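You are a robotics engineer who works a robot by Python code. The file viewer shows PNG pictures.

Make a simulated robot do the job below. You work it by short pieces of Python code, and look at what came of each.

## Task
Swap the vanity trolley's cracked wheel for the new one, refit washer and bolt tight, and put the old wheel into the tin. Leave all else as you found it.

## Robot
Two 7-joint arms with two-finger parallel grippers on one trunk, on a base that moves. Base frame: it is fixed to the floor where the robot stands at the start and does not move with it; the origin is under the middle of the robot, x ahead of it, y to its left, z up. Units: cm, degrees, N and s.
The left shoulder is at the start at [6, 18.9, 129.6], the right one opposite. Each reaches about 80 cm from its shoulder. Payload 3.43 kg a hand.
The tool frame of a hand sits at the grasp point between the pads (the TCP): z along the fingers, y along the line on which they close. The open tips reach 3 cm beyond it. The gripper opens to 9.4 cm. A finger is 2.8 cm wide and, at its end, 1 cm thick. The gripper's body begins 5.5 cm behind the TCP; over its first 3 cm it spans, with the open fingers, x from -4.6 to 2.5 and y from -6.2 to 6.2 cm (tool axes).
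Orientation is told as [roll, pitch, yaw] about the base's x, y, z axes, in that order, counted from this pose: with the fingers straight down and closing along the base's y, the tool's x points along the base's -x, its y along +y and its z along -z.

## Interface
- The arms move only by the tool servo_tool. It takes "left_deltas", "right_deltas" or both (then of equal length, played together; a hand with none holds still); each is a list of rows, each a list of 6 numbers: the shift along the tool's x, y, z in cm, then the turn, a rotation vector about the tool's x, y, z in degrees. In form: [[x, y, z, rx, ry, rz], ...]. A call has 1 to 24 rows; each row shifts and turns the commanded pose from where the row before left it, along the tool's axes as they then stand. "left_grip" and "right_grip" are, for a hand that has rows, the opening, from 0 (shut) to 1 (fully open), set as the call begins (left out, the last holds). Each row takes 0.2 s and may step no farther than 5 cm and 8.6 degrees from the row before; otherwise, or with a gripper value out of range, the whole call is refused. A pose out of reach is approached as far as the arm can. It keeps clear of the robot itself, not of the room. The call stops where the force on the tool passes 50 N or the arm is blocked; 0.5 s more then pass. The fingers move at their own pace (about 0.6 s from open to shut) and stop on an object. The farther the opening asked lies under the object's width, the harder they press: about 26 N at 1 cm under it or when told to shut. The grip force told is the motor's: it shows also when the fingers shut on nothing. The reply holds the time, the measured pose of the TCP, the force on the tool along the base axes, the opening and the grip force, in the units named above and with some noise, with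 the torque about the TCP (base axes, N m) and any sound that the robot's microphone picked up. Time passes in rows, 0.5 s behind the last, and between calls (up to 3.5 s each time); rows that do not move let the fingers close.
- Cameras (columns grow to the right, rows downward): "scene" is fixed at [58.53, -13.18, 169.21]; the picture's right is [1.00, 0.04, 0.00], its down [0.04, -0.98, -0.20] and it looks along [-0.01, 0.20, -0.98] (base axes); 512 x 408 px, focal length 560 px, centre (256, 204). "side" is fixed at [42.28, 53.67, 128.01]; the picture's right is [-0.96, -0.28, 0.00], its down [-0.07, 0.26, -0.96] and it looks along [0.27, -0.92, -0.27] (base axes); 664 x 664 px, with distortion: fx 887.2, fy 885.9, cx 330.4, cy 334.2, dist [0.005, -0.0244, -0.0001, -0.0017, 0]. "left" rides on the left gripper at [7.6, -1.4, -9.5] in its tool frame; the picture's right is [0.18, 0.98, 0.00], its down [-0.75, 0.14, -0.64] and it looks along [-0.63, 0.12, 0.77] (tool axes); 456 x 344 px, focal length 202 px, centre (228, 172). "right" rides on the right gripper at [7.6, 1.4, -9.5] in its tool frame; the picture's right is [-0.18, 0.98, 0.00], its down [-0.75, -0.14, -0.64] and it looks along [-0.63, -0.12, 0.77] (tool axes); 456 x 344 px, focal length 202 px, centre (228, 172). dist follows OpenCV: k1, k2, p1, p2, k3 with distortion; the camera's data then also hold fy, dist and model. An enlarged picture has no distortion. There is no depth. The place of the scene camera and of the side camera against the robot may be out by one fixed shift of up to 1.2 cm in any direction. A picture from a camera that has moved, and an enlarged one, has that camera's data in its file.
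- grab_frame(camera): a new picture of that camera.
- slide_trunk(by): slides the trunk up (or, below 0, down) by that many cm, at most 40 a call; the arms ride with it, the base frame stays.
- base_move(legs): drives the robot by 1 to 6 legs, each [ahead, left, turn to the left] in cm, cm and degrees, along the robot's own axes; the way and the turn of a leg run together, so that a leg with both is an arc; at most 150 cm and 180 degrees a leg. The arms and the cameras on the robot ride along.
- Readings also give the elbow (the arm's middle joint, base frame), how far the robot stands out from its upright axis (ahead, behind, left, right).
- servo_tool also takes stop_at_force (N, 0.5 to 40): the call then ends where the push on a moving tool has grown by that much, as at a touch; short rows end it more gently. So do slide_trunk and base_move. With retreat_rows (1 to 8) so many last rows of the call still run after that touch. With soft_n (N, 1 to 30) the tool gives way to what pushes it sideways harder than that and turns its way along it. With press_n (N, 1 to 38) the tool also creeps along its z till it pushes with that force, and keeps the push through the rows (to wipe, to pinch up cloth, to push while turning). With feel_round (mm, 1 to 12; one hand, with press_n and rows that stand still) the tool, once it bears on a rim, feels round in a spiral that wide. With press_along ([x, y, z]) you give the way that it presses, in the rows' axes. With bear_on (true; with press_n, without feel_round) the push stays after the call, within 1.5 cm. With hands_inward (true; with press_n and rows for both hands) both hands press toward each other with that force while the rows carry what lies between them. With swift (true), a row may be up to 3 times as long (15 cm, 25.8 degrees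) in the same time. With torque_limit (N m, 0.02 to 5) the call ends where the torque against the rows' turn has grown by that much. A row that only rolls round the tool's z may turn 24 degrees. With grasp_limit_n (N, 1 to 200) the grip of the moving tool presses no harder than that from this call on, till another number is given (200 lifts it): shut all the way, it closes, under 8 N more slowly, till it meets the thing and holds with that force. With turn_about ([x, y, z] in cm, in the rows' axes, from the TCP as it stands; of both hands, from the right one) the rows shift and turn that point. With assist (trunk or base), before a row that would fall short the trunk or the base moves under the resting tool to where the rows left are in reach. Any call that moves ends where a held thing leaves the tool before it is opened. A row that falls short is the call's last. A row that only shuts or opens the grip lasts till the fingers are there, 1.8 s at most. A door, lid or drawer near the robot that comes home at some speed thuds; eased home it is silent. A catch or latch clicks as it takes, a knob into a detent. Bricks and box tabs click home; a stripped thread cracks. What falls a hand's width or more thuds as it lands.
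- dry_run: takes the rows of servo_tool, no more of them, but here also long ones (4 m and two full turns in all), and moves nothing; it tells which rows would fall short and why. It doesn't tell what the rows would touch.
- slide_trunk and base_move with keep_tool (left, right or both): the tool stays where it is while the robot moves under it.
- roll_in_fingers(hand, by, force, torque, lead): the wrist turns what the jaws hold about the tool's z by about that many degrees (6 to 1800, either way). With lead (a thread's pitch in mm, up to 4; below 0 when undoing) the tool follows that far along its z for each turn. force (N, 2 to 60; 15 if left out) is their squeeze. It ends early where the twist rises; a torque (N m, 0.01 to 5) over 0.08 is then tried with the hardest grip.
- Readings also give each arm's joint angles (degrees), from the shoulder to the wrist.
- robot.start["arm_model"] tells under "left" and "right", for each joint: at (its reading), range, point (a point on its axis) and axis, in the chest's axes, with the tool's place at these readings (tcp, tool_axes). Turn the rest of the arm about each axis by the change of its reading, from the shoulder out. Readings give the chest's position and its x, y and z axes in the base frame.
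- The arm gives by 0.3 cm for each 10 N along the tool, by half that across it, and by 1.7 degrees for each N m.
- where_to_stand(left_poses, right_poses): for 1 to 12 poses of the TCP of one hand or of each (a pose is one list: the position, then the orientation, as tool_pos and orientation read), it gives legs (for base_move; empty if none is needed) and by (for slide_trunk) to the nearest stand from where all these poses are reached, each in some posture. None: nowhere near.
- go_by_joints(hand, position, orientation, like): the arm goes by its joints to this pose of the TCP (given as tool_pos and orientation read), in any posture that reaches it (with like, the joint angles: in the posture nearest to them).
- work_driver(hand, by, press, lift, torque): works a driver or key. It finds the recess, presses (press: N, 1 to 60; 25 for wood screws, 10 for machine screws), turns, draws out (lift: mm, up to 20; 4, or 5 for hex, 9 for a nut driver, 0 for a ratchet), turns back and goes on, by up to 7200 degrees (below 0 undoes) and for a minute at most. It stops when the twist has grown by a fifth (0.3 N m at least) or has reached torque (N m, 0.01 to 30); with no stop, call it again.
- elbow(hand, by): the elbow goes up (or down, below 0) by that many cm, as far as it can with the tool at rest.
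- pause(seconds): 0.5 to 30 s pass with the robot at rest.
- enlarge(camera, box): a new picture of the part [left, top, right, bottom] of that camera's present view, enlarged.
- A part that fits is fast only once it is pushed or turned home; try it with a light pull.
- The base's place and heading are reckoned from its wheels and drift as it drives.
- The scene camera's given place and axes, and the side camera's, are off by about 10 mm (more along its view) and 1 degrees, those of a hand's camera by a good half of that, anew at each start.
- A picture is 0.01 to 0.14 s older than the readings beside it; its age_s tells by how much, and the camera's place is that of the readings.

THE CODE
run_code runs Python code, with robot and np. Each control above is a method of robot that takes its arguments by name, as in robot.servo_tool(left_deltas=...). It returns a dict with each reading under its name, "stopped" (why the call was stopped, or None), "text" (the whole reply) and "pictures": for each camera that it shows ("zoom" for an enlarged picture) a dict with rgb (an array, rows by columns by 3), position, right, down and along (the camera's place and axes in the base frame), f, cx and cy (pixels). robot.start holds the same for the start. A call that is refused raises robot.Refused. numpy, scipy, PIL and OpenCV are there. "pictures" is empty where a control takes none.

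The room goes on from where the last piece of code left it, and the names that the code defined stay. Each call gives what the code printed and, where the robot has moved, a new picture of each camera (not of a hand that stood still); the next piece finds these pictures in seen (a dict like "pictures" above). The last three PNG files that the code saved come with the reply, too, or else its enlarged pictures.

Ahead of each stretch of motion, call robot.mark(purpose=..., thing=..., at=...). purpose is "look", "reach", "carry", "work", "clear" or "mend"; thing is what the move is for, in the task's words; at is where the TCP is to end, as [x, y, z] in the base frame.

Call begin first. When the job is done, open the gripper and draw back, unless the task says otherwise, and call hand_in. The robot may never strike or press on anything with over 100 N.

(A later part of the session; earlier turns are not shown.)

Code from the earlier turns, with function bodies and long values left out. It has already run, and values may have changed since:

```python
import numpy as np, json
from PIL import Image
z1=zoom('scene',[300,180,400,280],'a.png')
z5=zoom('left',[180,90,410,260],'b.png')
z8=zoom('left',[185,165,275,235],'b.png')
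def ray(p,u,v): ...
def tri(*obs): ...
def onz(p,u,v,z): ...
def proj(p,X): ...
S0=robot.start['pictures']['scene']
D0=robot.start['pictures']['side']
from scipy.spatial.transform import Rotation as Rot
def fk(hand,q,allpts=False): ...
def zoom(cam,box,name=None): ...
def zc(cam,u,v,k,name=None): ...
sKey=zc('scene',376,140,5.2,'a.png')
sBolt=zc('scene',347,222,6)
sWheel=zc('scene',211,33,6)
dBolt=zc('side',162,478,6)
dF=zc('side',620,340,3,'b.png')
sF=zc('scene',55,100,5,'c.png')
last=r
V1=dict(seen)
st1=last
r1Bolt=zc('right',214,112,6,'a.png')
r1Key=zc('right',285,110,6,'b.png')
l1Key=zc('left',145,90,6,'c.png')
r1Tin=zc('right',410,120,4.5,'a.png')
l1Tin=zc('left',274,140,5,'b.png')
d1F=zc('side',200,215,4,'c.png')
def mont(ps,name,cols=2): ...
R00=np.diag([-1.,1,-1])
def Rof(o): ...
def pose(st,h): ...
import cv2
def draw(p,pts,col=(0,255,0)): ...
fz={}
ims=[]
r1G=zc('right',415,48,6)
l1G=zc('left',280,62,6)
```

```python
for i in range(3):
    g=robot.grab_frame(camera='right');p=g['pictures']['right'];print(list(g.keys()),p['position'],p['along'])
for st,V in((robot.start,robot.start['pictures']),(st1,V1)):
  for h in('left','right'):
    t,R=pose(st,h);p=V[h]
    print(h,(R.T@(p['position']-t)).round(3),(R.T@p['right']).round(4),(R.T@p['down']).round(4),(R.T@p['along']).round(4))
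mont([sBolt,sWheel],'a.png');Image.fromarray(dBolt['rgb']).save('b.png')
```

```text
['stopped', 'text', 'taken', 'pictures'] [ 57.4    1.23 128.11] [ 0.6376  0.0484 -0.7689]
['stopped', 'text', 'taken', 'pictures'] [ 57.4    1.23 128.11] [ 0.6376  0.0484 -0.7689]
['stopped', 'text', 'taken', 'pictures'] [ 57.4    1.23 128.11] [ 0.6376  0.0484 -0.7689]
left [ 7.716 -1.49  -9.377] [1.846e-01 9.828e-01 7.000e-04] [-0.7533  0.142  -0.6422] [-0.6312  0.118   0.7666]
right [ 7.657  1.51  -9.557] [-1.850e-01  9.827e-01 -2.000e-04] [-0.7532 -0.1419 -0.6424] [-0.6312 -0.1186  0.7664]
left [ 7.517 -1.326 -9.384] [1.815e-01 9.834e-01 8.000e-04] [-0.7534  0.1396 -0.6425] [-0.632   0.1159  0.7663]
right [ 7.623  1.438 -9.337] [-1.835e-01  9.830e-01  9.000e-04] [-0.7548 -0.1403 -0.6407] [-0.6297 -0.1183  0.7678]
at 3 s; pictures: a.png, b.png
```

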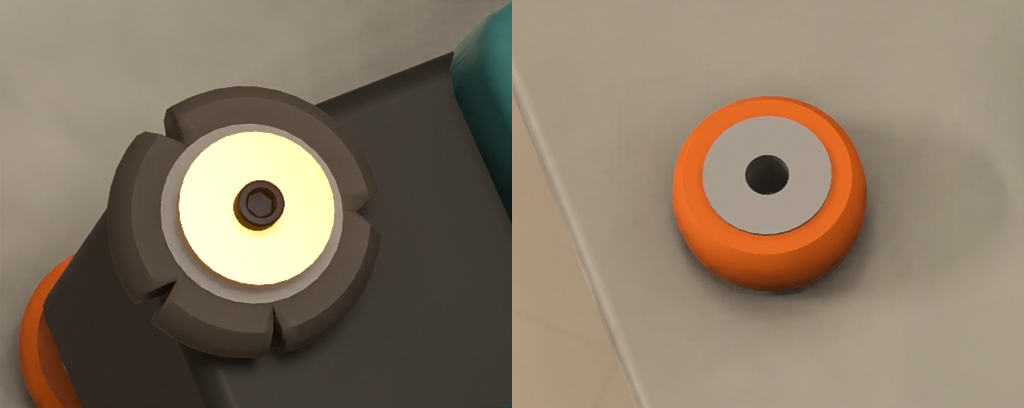

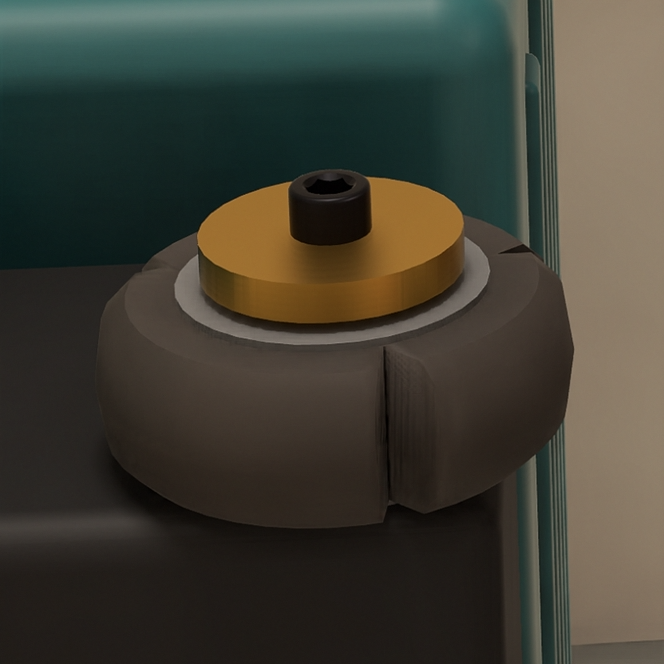

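```python
from scipy.optimize import least_squares
def orth(M):
    U,_,Vt=np.linalg.svd(M);return U@Vt
def camR(p): return orth(np.c_[p['right'],p['down'],p['along']])
NOM={'left':(np.array([7.6,-1.43,-9.5]),orth(np.c_[[.1848,.9828,0],[-.7538,.1418,-.6416],[-.6305,.1186,.767]])),
     'right':(np.array([7.6,1.43,-9.5]),orth(np.c_[[-.1848,.9828,0],[-.7538,-.1418,-.6416],[-.6305,-.1186,.767]])),
     'scene':(S0['position'],camR(S0)),'side':(D0['position'],camR(D0))}
ST={}  # (hand,station)->(t,R,w)
def hand_from(st,V,h):
    t,R=pose(st,h)
    if V is not None and h in V:
        R2=camR(V[h])@NOM[h][1].T;t2=V[h]['position']-R2@NOM[h][0]
        t=(t+t2)/2;R=orth(R+R2)
    return t,R,st[h+'_gripper_width']
def station(s,st,V,hands=('left','right')):
    for h in hands: ST[h,s]=hand_from(st,V,h)
station(0,robot.start,robot.start['pictures']);station(1,st1,V1)
OBS=[]
def ob(cam,s,p,pt,u,v,sig=1.2): OBS.append((cam,s,pt,(u-p['cx'])/p['f'],(v-p['cy'])/p['f'],sig/p['f'],p,u,v))
for cam,s,p,L in [
 ('scene',0,sBolt,dict(bolt=(261.5,203),washer=(257.5,208))),('scene',0,sWheel,dict(wheel=(255,175))),
 ('scene',0,sKey,dict(h1=(214,171),h2=(278,311),cA=(246,389),cB=(360,347),bC=(115,172))),('scene',0,S0,dict(flower=(283.5,7))),
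 ('side',0,dBolt,dict(bolt=(329,182),washer=(331,229.5))),
 ('left',0,z8,dict(h1=(213,125),h2=(141,137),cA=(105,121),cB=(121,161),bA=(108,87),bC=(236,66))),('left',0,z5,dict(wheel=(272.5,67))),
 ('right',1,r1Bolt,dict(bolt=(227,186.5),washer=(228,176))),
 ('right',1,r1Key,dict(h2=(162,208.5),h1=(279,171),cA=(107,182),cB=(128,261),cC=(322,110),bA=(97,152),bC=(301,84))),('right',1,r1G,dict(flower=(253,176))),
 ('left',1,l1Key,dict(h2=(150.5,122),h1=(287,127),cA=(82,62),cB=(111,175),cC=(333,70),bA=(116,40),bC=(354,48))),('left',1,l1G,dict(flower=(229.5,185))),
 ('right',1,r1Tin,dict(t1=(206,93),t2=(231,109),t3=(366,94),t4=(335,80))),('left',1,l1Tin,dict(t1=(197,63),t2=(205,83),t3=(331,115),t4=(323,95)))]:
    for k,(u,v) in L.items(): ob(cam,s,p,k,u,v)
for h,j,sx,u,v in [('right',0,1,221,73),('right',0,-1,304,252),('right',1,1,198,40),('right',1,-1,192,257),('left',0,1,276,62),('left',0,-1,278,246),('left',1,1,226,73),('left',1,-1,144,235)]:
    ob(h,1,fz[h,j],('pad',h,1,sx,2*j-1),u,v,2)
ob('scene',0,sF,('scr','left',0,1,-1),150,201);ob('scene',0,sF,('scr','left',0,-1,-1),234,204)
ob('side',0,dF,('scr','left',0,-1,1),546,56)
ob('side',1,d1F,('scr','right',1,-1,1),232,64);ob('side',1,d1F,('scr','right',1,1,1),339,66);ob('side',1,d1F,('pad','right',1,1,-1),483,474,2)
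def rv(v): return Rot.from_rotvec(np.radians(v)).as_matrix()
SOL={}
TOOLPT={}
EXTRA=[]
def ba(verbose=True):
    global SOL,CAM,LM,HP
    blocks={}
    for c in NOM: blocks['cam',c]=(np.zeros(6),np.array([.6]*3+[.7]*3) if c in('left','right') else np.array([1.5]*3+[1.2]*3))
    used={(o[0],o[1]) for o in OBS if o[0] in('left','right')}|{(o[2][1],o[2][2]) for o in OBS if isinstance(o[2],tuple)}
    for k in used: blocks['st',k]=(np.zeros(6),np.array([.07]*3+[.08]*3))
    blocks['drift',0]=(np.zeros(3),np.array([.5,.5,.5]))
    blocks['pad',0]=(np.array([1.38,0,3.0]),np.array([.05,.05,.08]))
    blocks['scr',0]=(np.array([.8,2,-4.5]),np.array([1,2,2.]))
    for n,v in TOOLPT.items(): blocks['tp',n]=(np.array(v[0],float),np.array(v[1],float))
    for n in {o[2] for o in OBS if isinstance(o[2],str)}:
        oo=[o[6:9] for o in OBS if o[2]==n]
        blocks['lm',n]=(tri(*oo)[0] if len(oo)>1 else onz(*oo[0],77),np.full(3,30.))
    keys=list(blocks);idx={};i=0
    for k in keys: idx[k]=slice(i,i+len(blocks[k][0]));i+=len(blocks[k][0])
    x0=np.concatenate([blocks[k][0] for k in keys]);sg=np.concatenate([blocks[k][1] for k in keys])
    xi=np.concatenate([SOL.get(k,blocks[k][0]) for k in keys])
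    def model(x):
        cam={c:(NOM[c][0]+x[idx['cam',c]][:3],rv(x[idx['cam',c]][3:])@NOM[c][1]) for c in NOM}
        hp={}
        for k in used:
            d=x[idx['st',k]];t=ST[k][0]+d[:3];R=rv(d[3:])@ST[k][1]
            if k[1]==0:
                e=x[idx['drift',0]];Q=rv([0,0,e[2]]);t=Q@t+[e[0],e[1],0];R=Q@R
            hp[k]=(t,R)
        return cam,hp
    def res(x):
        cam,hp=model(x);out=[]
        for c,s,pt,a,b,sig,*_ in OBS:
            if isinstance(pt,str): X=x[idx['lm',pt]]
            else:
                t,R=hp[pt[1],pt[2]]
                if pt[0] in('pad','scr'):
                    g=x[idx[pt[0],0]];X=t+R@np.array([pt[3]*g[0],pt[4]*(ST[pt[1],pt[2]][2]/2+g[1]),g[2]])
                else: X=t+R@x[idx['tp',pt[0]]]
            o,Q=cam[c]
            if c in('left','right'):
                t,R=hp[c,s];o=t+R@o;Q=R@Q
            d=Q.T@(X-o);out+=[(d[0]/d[2]-a)/sig,(d[1]/d[2]-b)/sig]
        ex=[]
        for n1,n2,ax,val,s_ in EXTRA: ex.append((x[idx['lm',n1]][ax]-x[idx['lm',n2]][ax]-val)/s_)
        return np.r_[out,ex,(x-x0)/sg]
    r=least_squares(res,xi,loss='soft_l1',f_scale=2,max_nfev=30)
    SOL={k:r.x[idx[k]] for k in keys};CAM,HP=model(r.x)
    sd=np.sqrt(np.diag(np.linalg.inv(r.jac.T@r.jac)))
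    LM={k[1]:SOL[k] for k in keys if k[0]=='lm'}
    e=res(r.x)[:2*len(OBS)].reshape(-1,2)
    print('rms',np.sqrt((e**2).mean()).round(2))
    for o,ee in zip(OBS,e):
        if np.abs(ee).max()>2.2: print('  big',o[:3],ee.round(1))
    if verbose:
        for k in sorted(keys,key=str): print(k,SOL[k].round(2),sd[idx[k]].round(2))
EXTRA+=[('h1',n,2,0,.02) for n in('h2','cA','cB','cC')]+[('bA','bC',2,0,.02)]+[('cA','bA',a,0,.03) for a in(0,1)]+[('cC','bC',a,0,.03) for a in(0,1)]
ba()
```

```text
rms 0.39
('cam', 'left') [ 0.81 -0.36  0.04  0.04 -0.02 -0.11] [0.1  0.08 0.14 0.25 0.25 0.18]
('cam', 'right') [-0.39 -0.16  0.04 -0.12  0.05  0.2 ] [0.09 0.07 0.15 0.23 0.26 0.15]
('cam', 'scene') [-0.03  0.75 -1.08  0.34 -0.66  0.28] [0.29 0.28 0.55 0.28 0.27 0.24]
('cam', 'side') [-0.44  1.16 -0.62  0.11  0.82 -0.2 ] [0.43 0.37 0.46 0.45 0.19 0.44]
('drift', 0) [-0.09  0.04  0.02] [0.25 0.36 0.25]
('lm', 'bA') [77.95 11.99 75.96] [0.23 0.16 0.45]
('lm', 'bC') [74.32 20.18 75.96] [0.21 0.16 0.45]
('lm', 'bolt') [7.0020e+01 7.0000e-02 1.0079e+02] [0.12 0.1  0.17]
('lm', 'cA') [77.95 12.   79.22] [0.22 0.16 0.42]
('lm', 'cB') [81.55 13.55 79.22] [0.24 0.16 0.42]
('lm', 'cC') [74.31 20.18 79.22] [0.21 0.16 0.42]
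('lm', 'flower') [62.06 41.9  78.92] [0.2  0.26 0.54]
('lm', 'h1') [76.95 19.15 79.22] [0.22 0.16 0.42]
('lm', 'h2') [78.97 14.58 79.22] [0.23 0.16 0.42]
('lm', 't1') [73.96 46.88 76.92] [0.27 0.37 0.64]
('lm', 't2') [74.09 47.1  78.84] [0.26 0.36 0.61]
('lm', 't3') [72.76 53.97 78.83] [0.28 0.49 0.7 ]
('lm', 't4') [72.82 54.23 76.34] [0.28 0.51 0.74]
('lm', 'washer') [7.0030e+01 7.0000e-02 1.0016e+02] [0.12 0.1  0.18]
('lm', 'wheel') [49.52 37.62 77.94] [0.2  0.33 0.6 ]
('pad', 0) [1.35 0.01 2.99] [0.02 0.04 0.08]
('scr', 0) [ 0.75  1.79 -4.92] [0.01 0.33 0.15]
('st', ('left', 0)) [-0.    0.    0.02  0.   -0.01 -0.  ] [0.07 0.07 0.07 0.08 0.08 0.08]
('st', ('left', 1)) [-0.01 -0.   -0.02  0.01  0.02 -0.02] [0.07 0.07 0.07 0.08 0.08 0.08]
('st', ('right', 1)) [ 0.01 -0.    0.01  0.   -0.01  0.01] [0.07 0.07 0.07 0.08 0.08 0.08]
at 3 s; pictures: none, as the robot has not moved
```

```python
np.set_printoptions(suppress=True,precision=3,linewidth=150)
def cor(p,cam,s=None):
    o,Q=CAM[cam]
    if cam in('left','right'):
        t,R=HP[cam,s] if (cam,s) in HP else ST[cam,s][:2]
        o=t+R@o;Q=R@Q
    q=dict(p);q.update(position=o,right=Q[:,0],down=Q[:,1],along=Q[:,2]);return q
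from scipy import ndimage as ndi
def redmask(p,seed):
    im=p['rgb'].astype(float);m=(im[...,0]>1.9*im[...,1])&(im[...,0]>90)&(im[...,2]>0.62*im[...,1])
    m=ndi.binary_fill_holes(ndi.binary_closing(m,iterations=2));l,_=ndi.label(m);return l==l[seed[1],seed[0]]
ang=np.radians(np.arange(0,360,5));DIRS=np.c_[np.cos(ang),np.sin(ang)]
def supp(m):
    v,u=np.nonzero(m);return (np.c_[u+.5,v+.5]@DIRS.T).max(0)+.4
def projN(p,X):
    d=X-p['position'];z=d@p['along'];return np.c_[p['cx']+p['f']*(d@p['right'])/z,p['cy']+p['f']*(d@p['down'])/z]
i=np.arange(400)+.5;ph=np.arccos(1-2*i/400);th=np.pi*(1+5**.5)*i;SPH=np.c_[np.cos(th)*np.sin(ph),np.sin(th)*np.sin(ph),np.cos(ph)]
def fit_handle(views,x0):
    def res(x):
        R=rv([x[8],x[9],0])@rv([0,0,x[3]]);c=np.array([[a,b,d] for a in(-1,1) for b in(-1,1) for d in(-1,1)])*(x[4:7]-x[7])
        X=(c[:,None]+SPH[None]*x[7]).reshape(-1,3)@R.T+x[:3]
        return np.concatenate([(projN(p,X)@DIRS.T).max(0)-s for p,s in views])
    r=least_squares(res,x0,diff_step=None);return r.x,np.sqrt((r.fun**2).mean())
hv=[(cor(sKey,'scene'),supp(redmask(sKey,(260,90)))),(cor(l1Key,'left',1),supp(redmask(l1Key,(215,180)))),(cor(z8,'left',0),supp(redmask(z8,(212,210))))]
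print(fit_handle(hv,[77,19.2,86.5,22,4,.8,.8,.5,0,0]))
Sc=cor(S0,'scene');Dc=cor(D0,'side');R1=cor(V1['right'],'right',1);L1=cor(V1['left'],'left',1)
print('recess corner',tri((cor(z1,'scene'),378,68),(Dc,79,512)))
print('teal top near right',tri((Dc,188,345),(R1,56,158)))
for z in(100.5,):
    print('teal top',[onz(Sc,*uv,z) for uv in[(388,193),(466,166),(417,250),(355,275)]])
d=cor(dBolt,'side');b=LM['bolt'];dep=(b-d['position'])@d['along'];k=dep/d['f'];print('cm/px',k)
s=cor(sBolt,'scene')
print('washer d',np.linalg.norm(onz(s,181,208,100.16)-onz(s,334,208,100.16)),'head',np.linalg.norm(onz(s,238.5,203,100.79)-onz(s,284.5,203,100.79)),'wheel',np.linalg.norm(onz(s,109,222,98.5)-onz(s,380,222,98.5)))
s=cor(sWheel,'scene');print('new',np.linalg.norm(onz(s,161,196,77)-onz(s,355,196,77)),'bore',np.linalg.norm(onz(s,233,175,78)-onz(s,277,175,78)))
def circ(c,r,z,n=60):
    a=np.linspace(0,2*np.pi,n,endpoint=False);return np.c_[c[0]+r*np.cos(a),c[1]+r*np.sin(a),np.full(n,z)]
def dots(p,Xs,col=(0,255,0),im=None):
    im=p['rgb'].copy() if im is None else im
    for u,v in projN(p,np.vstack(Xs)):
        if 0<=u<im.shape[1] and 0<=v<im.shape[0]: im[int(v),int(u)]=col
    return im
Image.fromarray(dots(d,[circ(b,.5,100.79),circ(b,.5,100.18),circ(b,1.6,100.18,150),circ(b,1.6,99.66,150),circ(b,1.9,99.53,150),circ(b,2.85,98.4,200),circ(b,2.45,97.3,200)])).save('a.png')
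lt=cor(l1Tin,'left',1);print('tin rim',[onz(lt,*uv,79) for uv in[(128,70),(398,137),(295,308),(65,256)]])
```

```text
(array([76.885, 19.149, 86.547, 23.717,  3.953,  0.806,  0.971,  0.549, -0.509, -0.393]), np.float64(0.6634040734681015))
recess corner (array([74.7 ,  4.19, 97.32]), array([0.04, 0.04]))
teal top near right (array([ 79.8 , -26.03, 100.69]), array([0.14, 0.14]))
teal top [array([ 75.02,   3.97, 100.5 ]), array([ 84.87,   7.9 , 100.5 ]), array([ 78.5 ,  -2.99, 100.5 ]), array([ 70.97,  -6.35, 100.5 ])]
cm/px 0.012213446744219376
washer d 3.173089976663128 head 0.9508417323613738 wheel 5.755432216610669
new 5.7767897659513245 bore 1.3018832512940601
tin rim [array([75.12, 43.17, 79.  ]), array([72.22, 57.84, 79.  ]), array([83.94, 59.89, 79.  ]), array([86.56, 45.71, 79.  ])]
at 3 s; pictures: a.png
```

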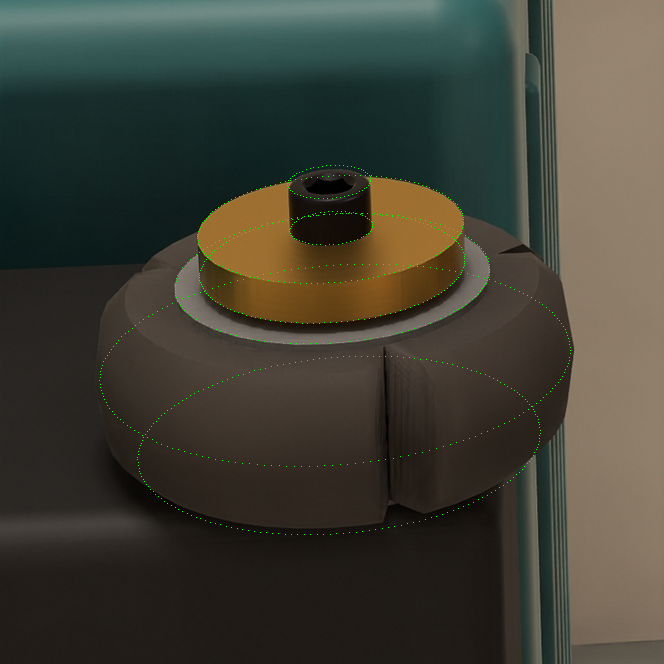

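```python
from math import comb
CMD={h:[HP[h,1][0].copy(),HP[h,1][1].copy()] for h in('left','right')}
def path_rows(h,pts,ori=None,n=None,vmax=4.2,hold=0,start=None,rot_by=1.0):
    """Bezier from the present pose over control points pts[:-1] to pts[-1], eased."""
    t0,R0_=start or CMD[h];P=np.vstack([t0]+[np.array(p,float) for p in pts]);m=len(P)-1
    R1_=R0_ if ori is None else (ori if np.shape(ori)==(3,3) else Rof(ori))
    u=np.linspace(0,1,400);C=sum(comb(m,i)*((1-u)**(m-i)*u**i)[:,None]*P[i] for i in range(m+1))
    s=np.r_[0,np.cumsum(np.linalg.norm(np.diff(C,axis=0),axis=1))];L=s[-1]
    w=Rot.from_matrix(R0_.T@R1_).as_rotvec();A=np.degrees(np.linalg.norm(w))
    if n is None: n=int(min(24-hold,max(2,np.ceil(1.35*L/vmax),np.ceil(1.35*A/8/rot_by),np.ceil(1.5*np.sqrt(L)))))
    x=np.arange(1,n+1)/n;e=.3*x+.7*(3*x**2-2*x**3)
    rows=[];t,R=t0,R0_
    for f in e:
        tn=np.array([np.interp(f*L,s,C[:,k]) for k in range(3)]) if L>1e-9 else t0
        Rn=R0_@Rot.from_rotvec(w*min(1,f/rot_by)).as_matrix()
        rows.append([float(v) for v in np.r_[R.T@(tn-t),np.degrees(Rot.from_matrix(R.T@Rn).as_rotvec())]]);t,R=tn,Rn
    return rows+[[0.]*6]*hold,[t,R]
def eul(R): return Rot.from_matrix(R@R00.T).as_euler('xyz',degrees=True)
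def rep(r,hs):
    print('t',r.get('time'),'stopped',r['stopped'],[l for l in r['text'].split('\n') if not l.startswith(('left_','right_','time','trunk','robot x','stands','chest'))])
    for h in hs: print(' ',h,'cmd',CMD[h][0].round(2),eul(CMD[h][1]).round(1),'meas',r[h+'_tool_pos'],r[h+'_orientation'],'F',r[h+'_contact_force'],'T',r[h+'_torque'],'w',r[h+'_gripper_width'],r[h+'_grip_force'])
def move(h,pts,ori=None,grip=None,n=None,hold=0,vmax=4.2,rot_by=1.0,**kw):
    global last
    rows,end=path_rows(h,pts,ori,n,vmax,hold,rot_by=rot_by)
    a={h+'_deltas':rows}
    if grip is not None: a[h+'_grip']=grip/9.4
    last=robot.servo_tool(**a,**kw);CMD[h]=end
    rep(last,[h]);return last
def dry(h,pts,ori=None,start=None):
    rows,end=path_rows(h,pts,ori,start=start);print(robot.dry_run(**{h+'_deltas':rows})['text']);return end
KEY=np.array([76.9,19.15,86.55])
pts=[[76.9,19.15,110],[76.9,19.15,92.5]]
dry('right',pts,[0,0,23.7])
robot.mark(purpose='reach',thing='hex key',at=list(KEY))
r=move('right',pts,[0,0,23.7],grip=4.0)
station(2,r,r['pictures'],['right']);print(ST['right',2][0])
pk=cor(r['pictures']['right'],'right',2)
r2a=zc('right',*proj(pk,LM['h2']),4,'a.png');r2b=zc('right',*proj(pk,KEY),3,'b.png')
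```

```text
every row is in reach
t 6.2 stopped None ["right joints allow a turn about the tool's z of: [160.0, -180.0]"]
  right cmd [76.9  19.15 92.5 ] [ 0.   0.  23.7] meas [76.71, 18.98, 92.81] [0.1, -0.1, 23.4] F [0.7, 0.1, 0.2] T [-0.02, 0.02, 0.0] w 4.0 0.0
[76.71 18.98 92.81]
Traceback (most recent call last):
  File "code15", line 38, in <module>
    pk=cor(r['pictures']['right'],'right',2)
           ~~~~~~~~~~~~~^^^^^^^^^
KeyError: 'right'
at 6 s; pictures: scene, right, side
```

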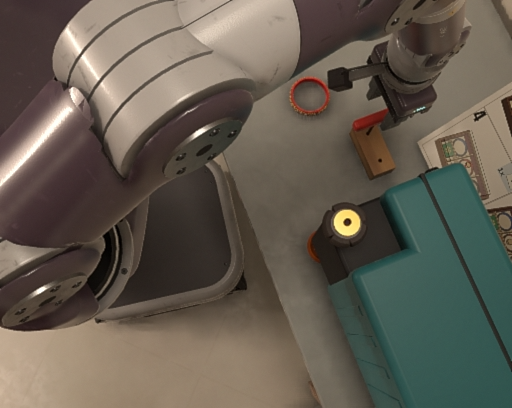

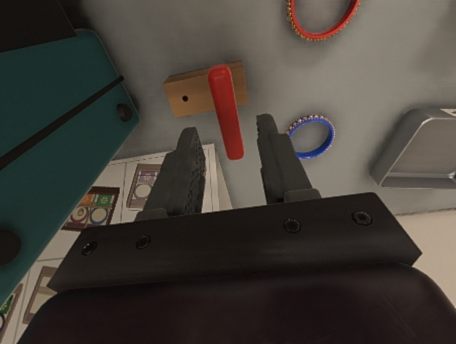

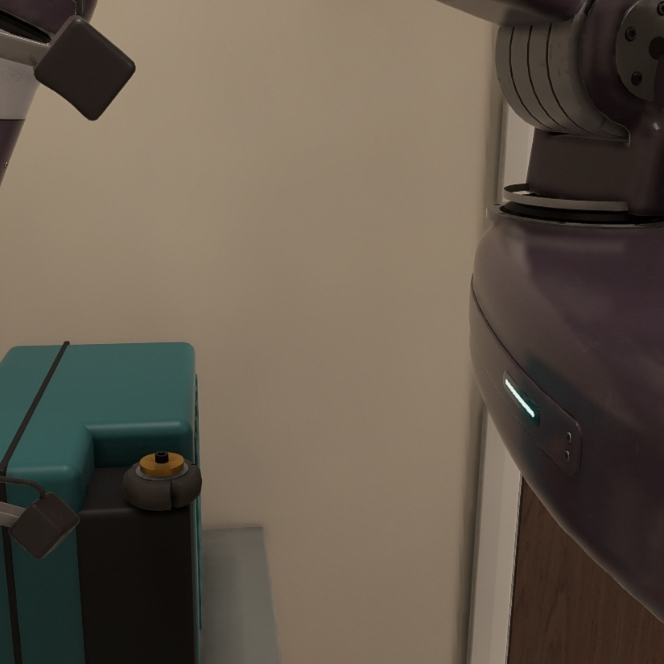

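```python
print(last['text'])
def gf(c): return robot.grab_frame(camera=c)['pictures'][c]
def newst(s,hands):
    V={h:gf(h) for h in hands};station(s,last,V,hands)
    for h in hands:
        R2=camR(V[h])@NOM[h][1].T;print(h,'cam-derived',(V[h]['position']-R2@NOM[h][0]).round(2),eul(R2).round(2),'meas',last[h+'_tool_pos'])
    return V
V2=newst(2,['right','left'])
pk=cor(V2['right'],'right',2)
r2a=zc('right',207,110,3.2)
r2f=zc('right',228,135,4)
pl=cor(V2['left'],'left',2)
l2a=zc('left',*proj(pl,KEY),2.5)
print(proj(cor(r2a,'right',2),LM['h2']),proj(cor(r2a,'right',2),LM['cA']),proj(cor(r2a,'right',2),LM['cB']),proj(cor(r2a,'right',2),LM['cC']))
mont([r2a,r2f,l2a,V2['left']],'a.png')
```

```text
time: 6.2
left_tool_pos: [65.6, 31.76, 116.46]
left_orientation: [0.0, 0.1, 15.1]
left_contact_force: [-0.3, 0.5, -0.7]
left_torque: [0.0, 0.0, -0.02]
left_gripper_width: 9.41
left_grip_force: 0.1
left_joint angles: [-10.8, 13.9, 17.6, 112.2, 0.0, 36.3, 10.8]
left_elbow: [46.59, 30.2, 156.63]
right_tool_pos: [76.71, 18.98, 92.81]
right_orientation: [0.1, -0.1, 23.4]
right_contact_force: [0.7, 0.1, 0.2]
right_torque: [-0.02, 0.02, 0.0]
right_gripper_width: 4.0
right_grip_force: 0.0
right_joint angles: [-21.8, 60.9, 18.1, 78.2, 0.0, 22.5, 13.3]
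right_elbow: [65.5, 10.57, 136.82]
right joints allow a turn about the tool's z of: [160.0, -180.0]
trunk travel left (down, up): [-86.8, 12.2]
robot x, y, heading: [30.51, 9.37, 14.9]
stands out: [52.0, 24.1, 26.6, 27.3]
chest position: [30.96, 9.44, 129.58]
chest axes: [[0.9661, 0.2583, -0.0019], [-0.2583, 0.9661, -0.0004], [0.0017, 0.0009, 1.0]]
right cam-derived [76.78 18.99 92.63] [ 0.06 -0.1  23.49] meas [76.71, 18.98, 92.81]
left cam-derived [ 65.49  31.65 116.42] [-0.05  0.04 14.95] meas [65.6, 31.76, 116.46]
[162.823 141.952] [89.981 96.971] [129.555 201.879] [348.384  40.158]
at 6 s; pictures: a.png
```

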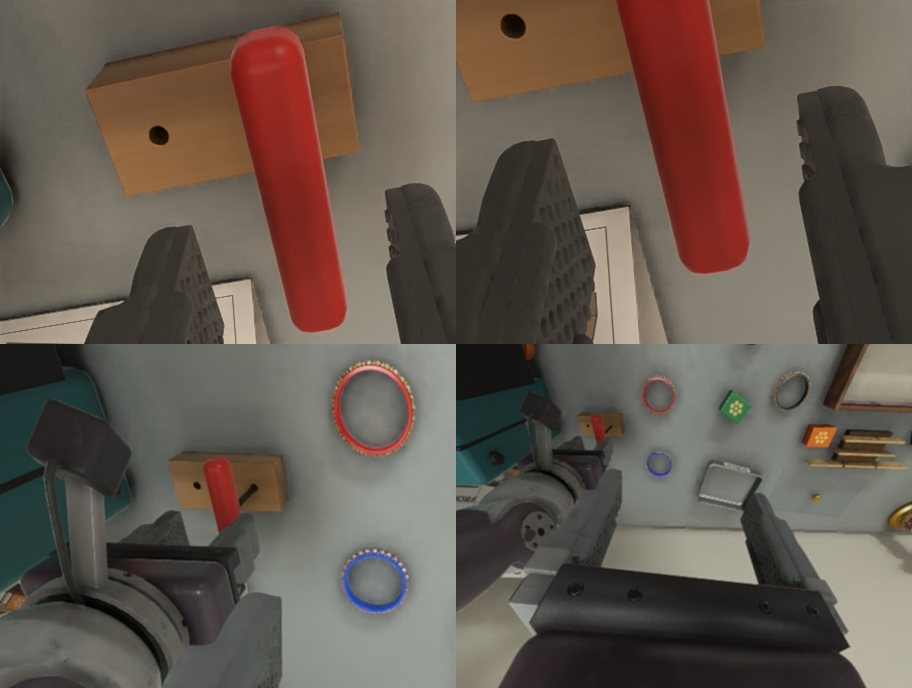

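```python
for k,(u,v) in dict(h2=(158.5,135),cA=(86,89),cB=(126,196),cC=(344,34),bA=(105,64),bC=(339,13),cD=(359,151)).items(): ob('right',2,r2a,k,u,v,.8)
ob('left',1,l1Key,'cD',350,184);EXTRA.append(('h1','cD',2,0,.02))
ob('right',2,r2f,('pad','right',2,1,-1),98,138,1.5);ob('right',2,r2f,('pad','right',2,1,1),341,94,1.5);ob('right',2,r2f,('pad','right',2,-1,-1),139,265,3)
ba()
hv=[(cor(sKey,'scene'),hv[0][1]),(cor(l1Key,'left',1),hv[1][1]),(cor(z8,'left',0),hv[2][1])]
im=r2a['rgb'].astype(float);m=(im[...,0]>2.0*im[...,1])&(im[...,2]>.7*im[...,1]);m=ndi.binary_fill_holes(ndi.binary_closing(m,iterations=3));l,_=ndi.label(m);m=l==l[200,290]
hv.append((cor(r2a,'right',2),supp(m)))
hx,e=fit_handle(hv,[77,19.2,86.5,22,4,.8,.8,.5,0,0]);print(hx,e)
t,R=HP['right',2];print(t,eul(R),'handle in tool',R.T@(hx[:3]-t),'hole',R.T@(LM['h1']-t))
```

```text
rms 0.42
('cam', 'left') [ 0.87 -0.35 -0.14  0.12  0.2  -0.02] [0.07 0.06 0.11 0.16 0.16 0.14]
('cam', 'right') [-0.36 -0.11 -0.12 -0.02  0.3   0.25] [0.06 0.05 0.12 0.17 0.18 0.12]
('cam', 'scene') [ 0.26  0.74 -1.13  0.31 -0.32  0.17] [0.23 0.23 0.43 0.2  0.2  0.21]
('cam', 'side') [-0.43  1.03 -0.84 -0.15  1.   -0.16] [0.32 0.33 0.43 0.42 0.15 0.36]
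('drift', 0) [-0.09  0.04 -0.01] [0.19 0.34 0.24]
('lm', 'bA') [77.7  11.8  76.04] [0.12 0.1  0.22]
('lm', 'bC') [74.09 20.01 76.03] [0.11 0.09 0.22]
('lm', 'bolt') [ 69.91  -0.02 100.79] [0.08 0.07 0.15]
('lm', 'cA') [77.69 11.83 79.27] [0.12 0.09 0.2 ]
('lm', 'cB') [81.31 13.38 79.28] [0.13 0.09 0.2 ]
('lm', 'cC') [74.09 20.02 79.27] [0.11 0.09 0.2 ]
('lm', 'cD') [77.72 21.58 79.27] [0.12 0.09 0.2 ]
('lm', 'flower') [61.86 41.82 78.86] [0.11 0.15 0.33]
('lm', 'h1') [76.72 18.98 79.28] [0.12 0.09 0.2 ]
('lm', 'h2') [78.72 14.4  79.28] [0.12 0.09 0.2 ]
('lm', 't1') [73.8  46.79 76.8 ] [0.16 0.21 0.39]
('lm', 't2') [73.94 47.01 78.72] [0.16 0.21 0.37]
('lm', 't3') [72.62 53.92 78.66] [0.17 0.29 0.42]
('lm', 't4') [72.67 54.18 76.17] [0.18 0.3  0.45]
('lm', 'washer') [ 69.92  -0.03 100.16] [0.08 0.07 0.16]
('lm', 'wheel') [49.39 37.48 78.1 ] [0.15 0.26 0.45]
('pad', 0) [1.37 0.07 3.  ] [0.01 0.03 0.08]
('scr', 0) [ 0.75  1.73 -4.86] [0.01 0.25 0.14]
('st', ('left', 0)) [-0.    0.    0.03  0.   -0.02 -0.  ] [0.07 0.07 0.07 0.08 0.08 0.08]
('st', ('left', 1)) [-0.02 -0.02 -0.05  0.    0.04 -0.03] [0.06 0.07 0.07 0.08 0.08 0.08]
('st', ('right', 1)) [-0.   -0.04 -0.01 -0.02  0.01 -0.01] [0.06 0.07 0.06 0.08 0.08 0.07]
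('st', ('right', 2)) [ 0.03  0.05  0.03  0.02 -0.01  0.02] [0.06 0.07 0.07 0.08 0.08 0.08]
[76.71  18.984 86.558 23.703  3.951  0.808  0.985  0.569  0.513  0.382] 0.6400752435353559
[76.775 19.036 92.748] [ 0.094 -0.11  23.468] handle in tool [ 0.092 -0.032  6.19 ] hole [ 0.102 -0.054 13.472]
at 6 s; pictures: none, as the robot has not moved
```

```python
CMD['right']=[HP['right',2][0].copy(),HP['right',2][1].copy()]
KEY=np.array([76.715,18.985,86.75])
move('right',[KEY],[0,0,23.7])
def grip(h,w,n=1,**kw):
    global last
    last=robot.servo_tool(**{h+'_deltas':[[0.]*6]*n,h+'_grip':w/9.4},**kw);rep(last,[h]);return last
grip('right',0)
V3=newst(3,['right'])
r3a=zc('right',215,120,2.2,'a.png')
s3=zc('scene',376,140,5.2,'b.png')
l3=zc('left',145,90,6,'c.png')
st3=last
```

```text
t 7.4 stopped None ["right joints allow a turn about the tool's z of: [160.0, -180.0]"]
  right cmd [76.72 18.98 86.75] [ 0.   0.  23.7] meas [76.69, 18.84, 86.58] [-0.1, 0.1, 24.0] F [-0.4, -0.4, 0.3] T [0.02, 0.03, 0.02] w 4.0 0.1
t 7.9 stopped None ["right joints allow a turn about the tool's z of: [160.0, -180.0]"]
  right cmd [76.72 18.98 86.75] [ 0.   0.  23.7] meas [76.65, 18.89, 86.59] [-0.1, 0.2, 24.0] F [0.6, -0.5, 0.3] T [-0.01, 0.04, -0.02] w 2.07 26.5
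right cam-derived [76.72 18.87 86.65] [-0.02  0.02 23.87] meas [76.65, 18.89, 86.59]
at 8 s; pictures: scene, right, side, a.png, b.png, c.png
```

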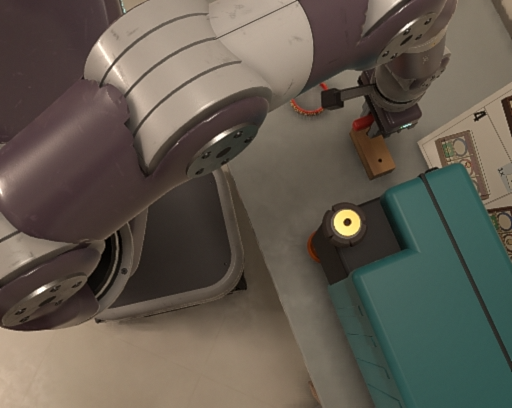

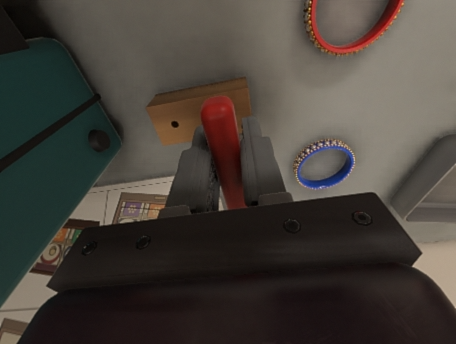

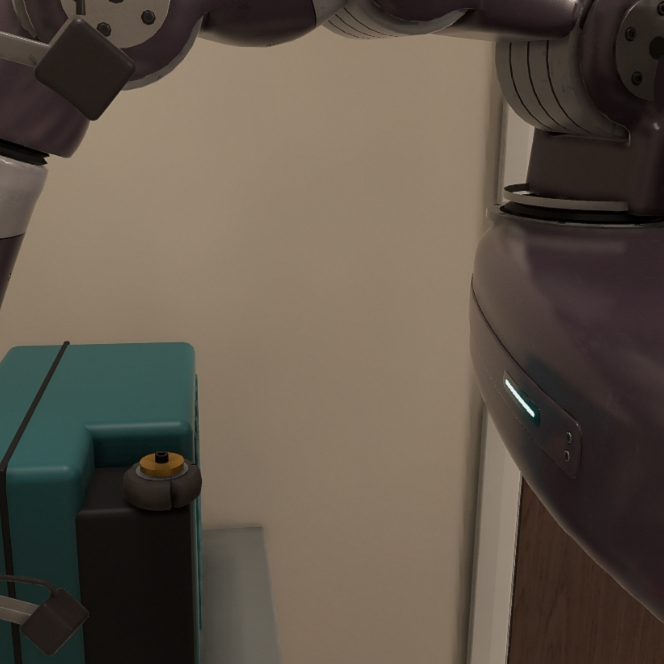

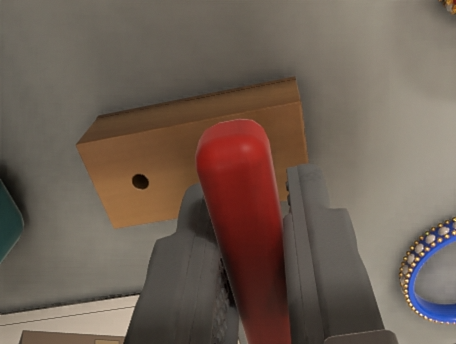

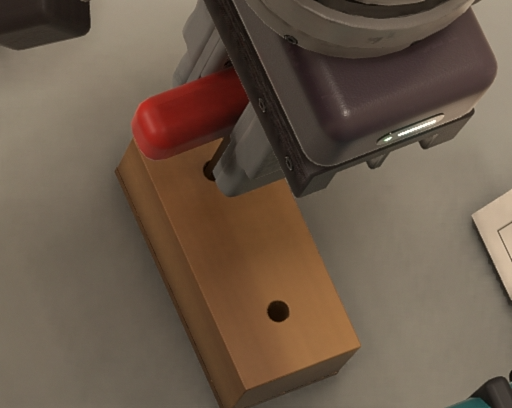

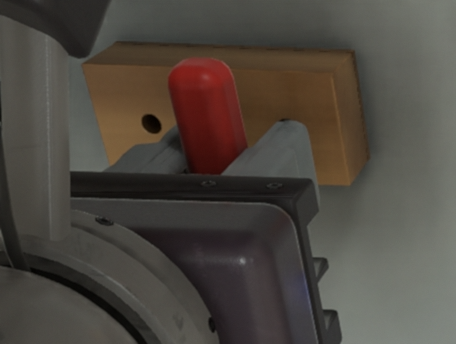

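```python
for k,(u,v) in dict(h2=(140.3,181.5),cA=(76,146),cB=(116,229),cC=(300,101),bA=(98,116),bC=(296,77)).items(): ob('right',3,r3a,k,u,v,.8)
ba(False);print(HP['right',3][0],eul(HP['right',3][1]),LM['h1'],LM['bolt'])
KEYHOME=[HP['right',3][0].copy(),HP['right',3][1].copy()]
CMD['right']=[KEYHOME[0].copy(),KEYHOME[1].copy()]
B=LM['bolt'].copy();k0=KEYHOME[0]
robot.mark(purpose='carry',thing='hex key',at=[B[0],B[1],111.6])
move('right',[[k0[0],k0[1],100],[k0[0],k0[1],114],[k0[0],k0[1],118],[B[0],B[1],112.8]],[0,0,23.7])
V4=newst(4,['right']);st4=last
d4=zc('side',160,420,6,'a.png');d4b=zc('side',155,330,3,'b.png')
r4=zc('right',*proj(cor(V4['right'],'right',4),B),4,'c.png')
```

```text
rms 0.49
[76.642 18.925 86.628] [-0.054  0.101 23.902] [76.799 18.925 79.241] [ 69.954  -0.054 100.758]
t 11.5 stopped None ["right joints allow a turn about the tool's z of: [180.0, -160.0]"]
  right cmd [ 69.95  -0.05 112.8 ] [ 0.   0.  23.7] meas [69.94, -0.05, 112.74] [0.0, 0.0, 24.0] F [-0.1, 0.5, -0.2] T [-0.01, -0.03, -0.04] w 2.07 26.4
right cam-derived [ 70.02  -0.17 112.76] [-0.    0.08 24.01] meas [69.94, -0.05, 112.74]
at 12 s; pictures: scene, right, side, a.png, b.png, c.png
```

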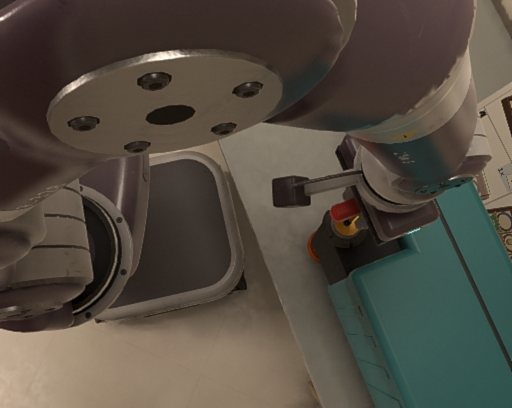

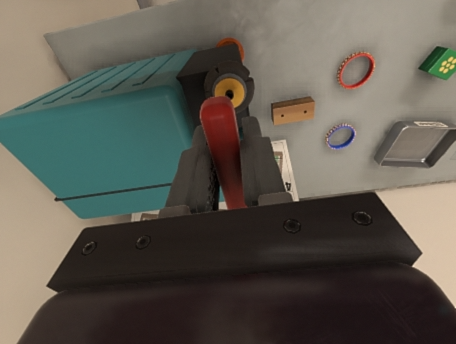

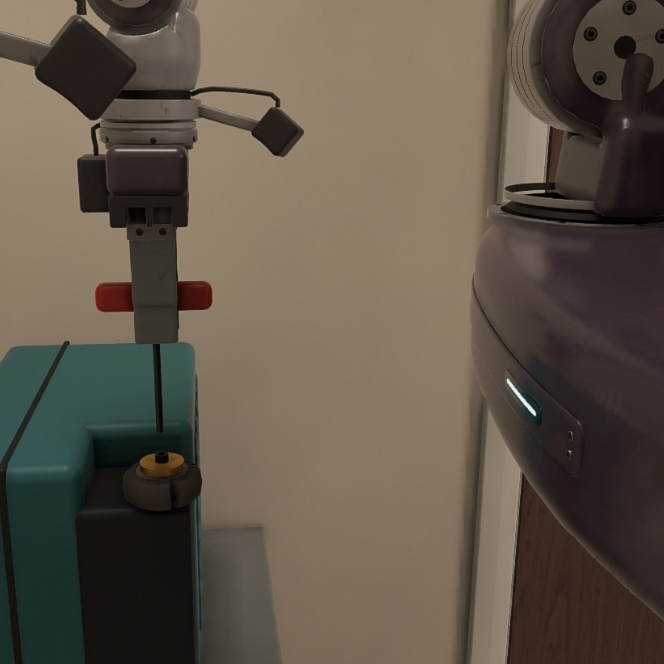

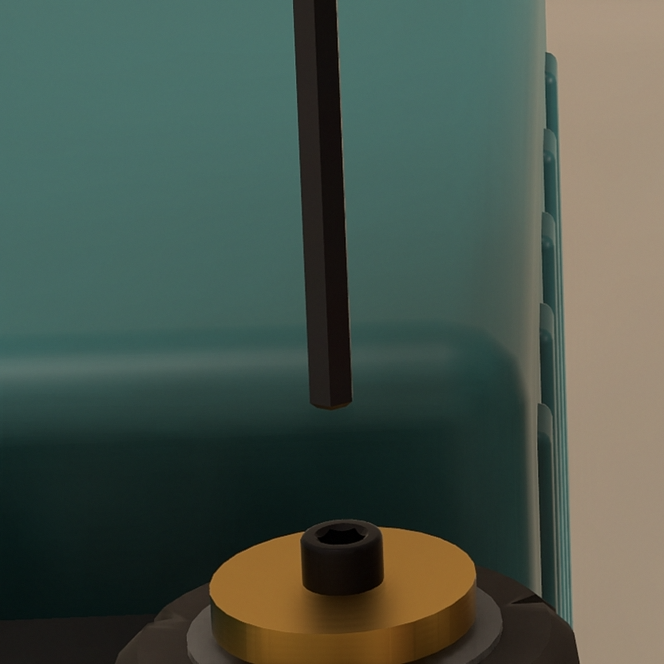

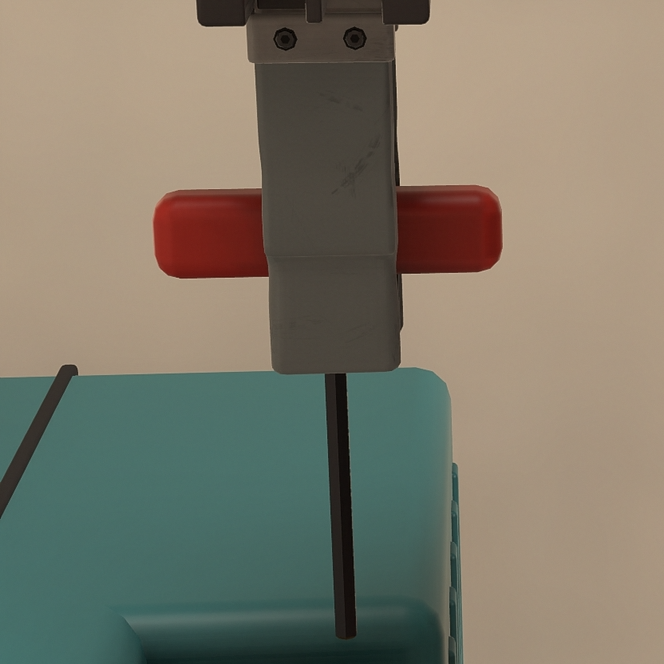

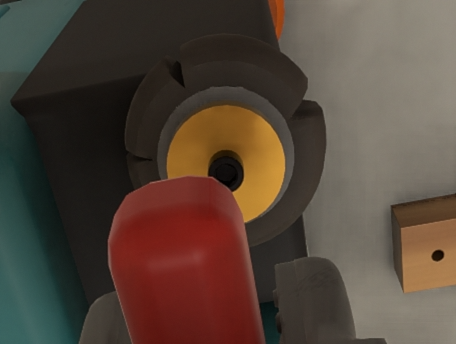

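```python
s4=zc('scene',350,220,6,'a.png')
r4b=zc('right',293,110,6);r4c=zc('right',228,95,6)
mont([r4b,r4c],'b.png')
def crop(p,u,v,half,k,name=None,gam=1.0):
    im=p['rgb'] if isinstance(p,dict) else p
    c=Image.fromarray((255*(im/255.)**gam).astype(np.uint8)).crop((u-half,v-half,u+half,v+half)).resize((2*half*k,2*half*k),Image.BICUBIC)
    if name: c.save(name)
    return np.array(c)
crop(s4,260,200,70,5,'c.png',.6)
```

```text
at 12 s; pictures: a.png, b.png, c.png
```

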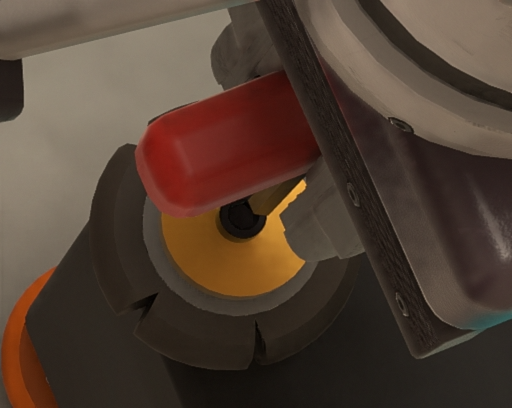

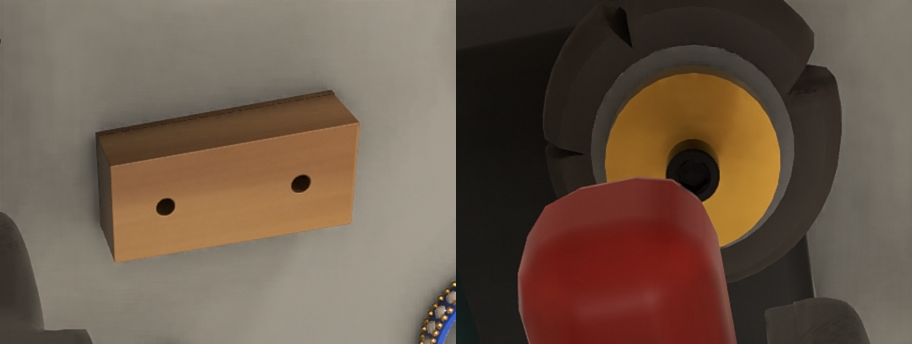

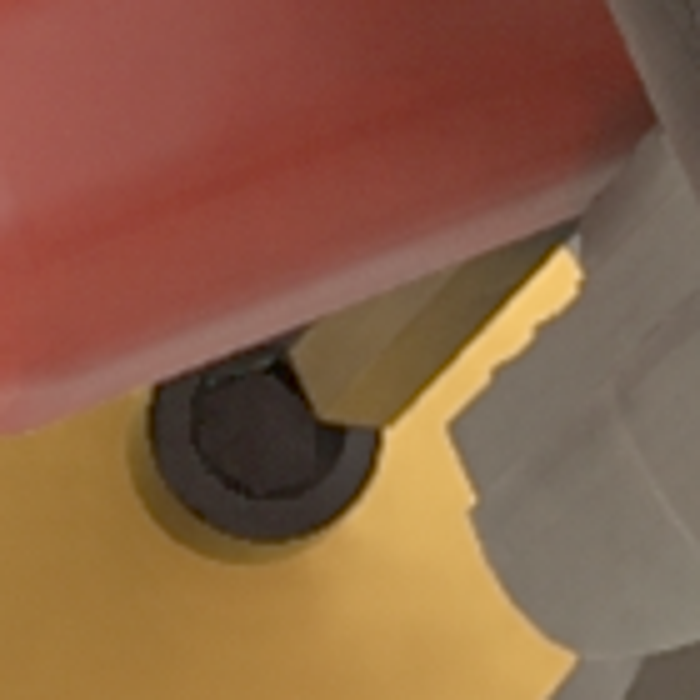

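```python
for k,(u,v) in dict(h2=(165.5,206.7),h1=(301,183.7),cA=(110,166),cB=(116,262),cC=(359,122),cD=(352,223),bA=(96,133),bC=(332,90)).items(): ob('right',4,r4b,k,u,v,.8)
ob('right',4,r4c,'bolt',236.7,175);ob('right',4,r4c,'washer',237,162.5,2)
ob('side',4,d4b,('scr','right',4,-1,1),285,39);ob('side',4,d4b,('scr','right',4,1,1),355,37.5)
ba(False);B=LM['bolt'].copy()
tip,e=tri((cor(s4,'scene'),261.8,202.4),(cor(d4,'side'),331,403));b4,e2=tri((cor(s4,'scene'),243.2,215.6),(cor(d4,'side'),341.5,532))
t,R=HP['right',4]
print(tip,e,b4,e2,B,'tcp',t,eul(R),'tip in tool',R.T@(tip-t))
# lean of the shaft seen from the side
d=cor(d4b,'side');print(proj(d,tip),proj(d,tip+[0,0,6.3]))
print(CAM['right'][0],CAM['left'][0],SOL['pad',0],HP['right',3][0],LM['h1'])
```

```text
rms 0.49
[ 70.05  -0.09 102.42] [0.01 0.01] [ 69.96  -0.07 100.75] [0.01 0.01] [ 69.967  -0.054 100.754] tcp [ 69.959  -0.111 112.746] [-0.004  0.068 23.997] tip in tool [-0.104 -0.017 10.326]
[346.508 636.226] [336.991 390.236]
[ 7.245  1.35  -9.623] [ 8.482 -1.758 -9.638] [1.366 0.07  3.001] [76.643 18.922 86.627] [76.787 18.931 79.26 ]
at 12 s; pictures: none, as the robot has not moved
```

```python
CMD['right']=[HP['right',4][0].copy(),HP['right',4][1].copy()]
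tg=CMD['right'][0]+(b4-tip)+[0,0,.55]
robot.mark(purpose='work',thing='bolt',at=[float(v) for v in tg])
move('right',[tg])
d5=zc('side',160,440,6,'a.png')
last=robot.work_driver(hand='right',by=-360,press=10,lift=5)
print(last['text'])
d5b=zc('side',160,440,6,'b.png')
d5c=zc('side',155,350,3,'c.png')
```

```text
t 12.4 stopped None ["right joints allow a turn about the tool's z of: [180.0, -160.0]"]
  right cmd [ 69.87  -0.09 111.63] [-0.   0.1 24. ] meas [69.7, -0.02, 111.6] [0.1, 0.1, 23.9] F [-0.3, 0.5, 0.0] T [0.02, 0.02, -0.01] w 2.07 26.4
time: 70.9
left_tool_pos: [65.59, 31.76, 116.41]
left_orientation: [0.0, 0.1, 15.1]
left_contact_force: [0.3, 1.2, 0.7]
left_torque: [0.02, 0.01, -0.02]
left_gripper_width: 9.41
left_grip_force: 0.1
left_joint angles: [-10.8, 14.0, 17.5, 112.1, 0.0, 36.4, 10.8]
left_elbow: [46.7, 30.48, 156.67]
right_tool_pos: [69.87, 0.12, 111.28]
right_orientation: [0.0, 0.7, 97.4]
right_contact_force: [-0.8, 0.3, 0.2]
right_torque: [0.0, -0.03, -0.01]
right_gripper_width: 2.07
right_grip_force: 26.3
right_joint angles: [0.1, 11.3, 27.2, 119.0, -1.6, 22.4, -81.1]
right_elbow: [56.31, -3.29, 155.44]
trunk travel left (down, up): [-86.8, 12.2]
robot x, y, heading: [30.51, 9.37, 14.9]
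stands out: [44.4, 24.1, 26.5, 29.3]
chest position: [30.88, 9.34, 129.49]
chest axes: [[0.9661, 0.2584, -0.0013], [-0.2584, 0.9661, 0.0002], [0.0013, 0.0002, 1.0]]
turned: -359.0
at 71 s; pictures: scene, right, side, a.png, b.png, c.png
```

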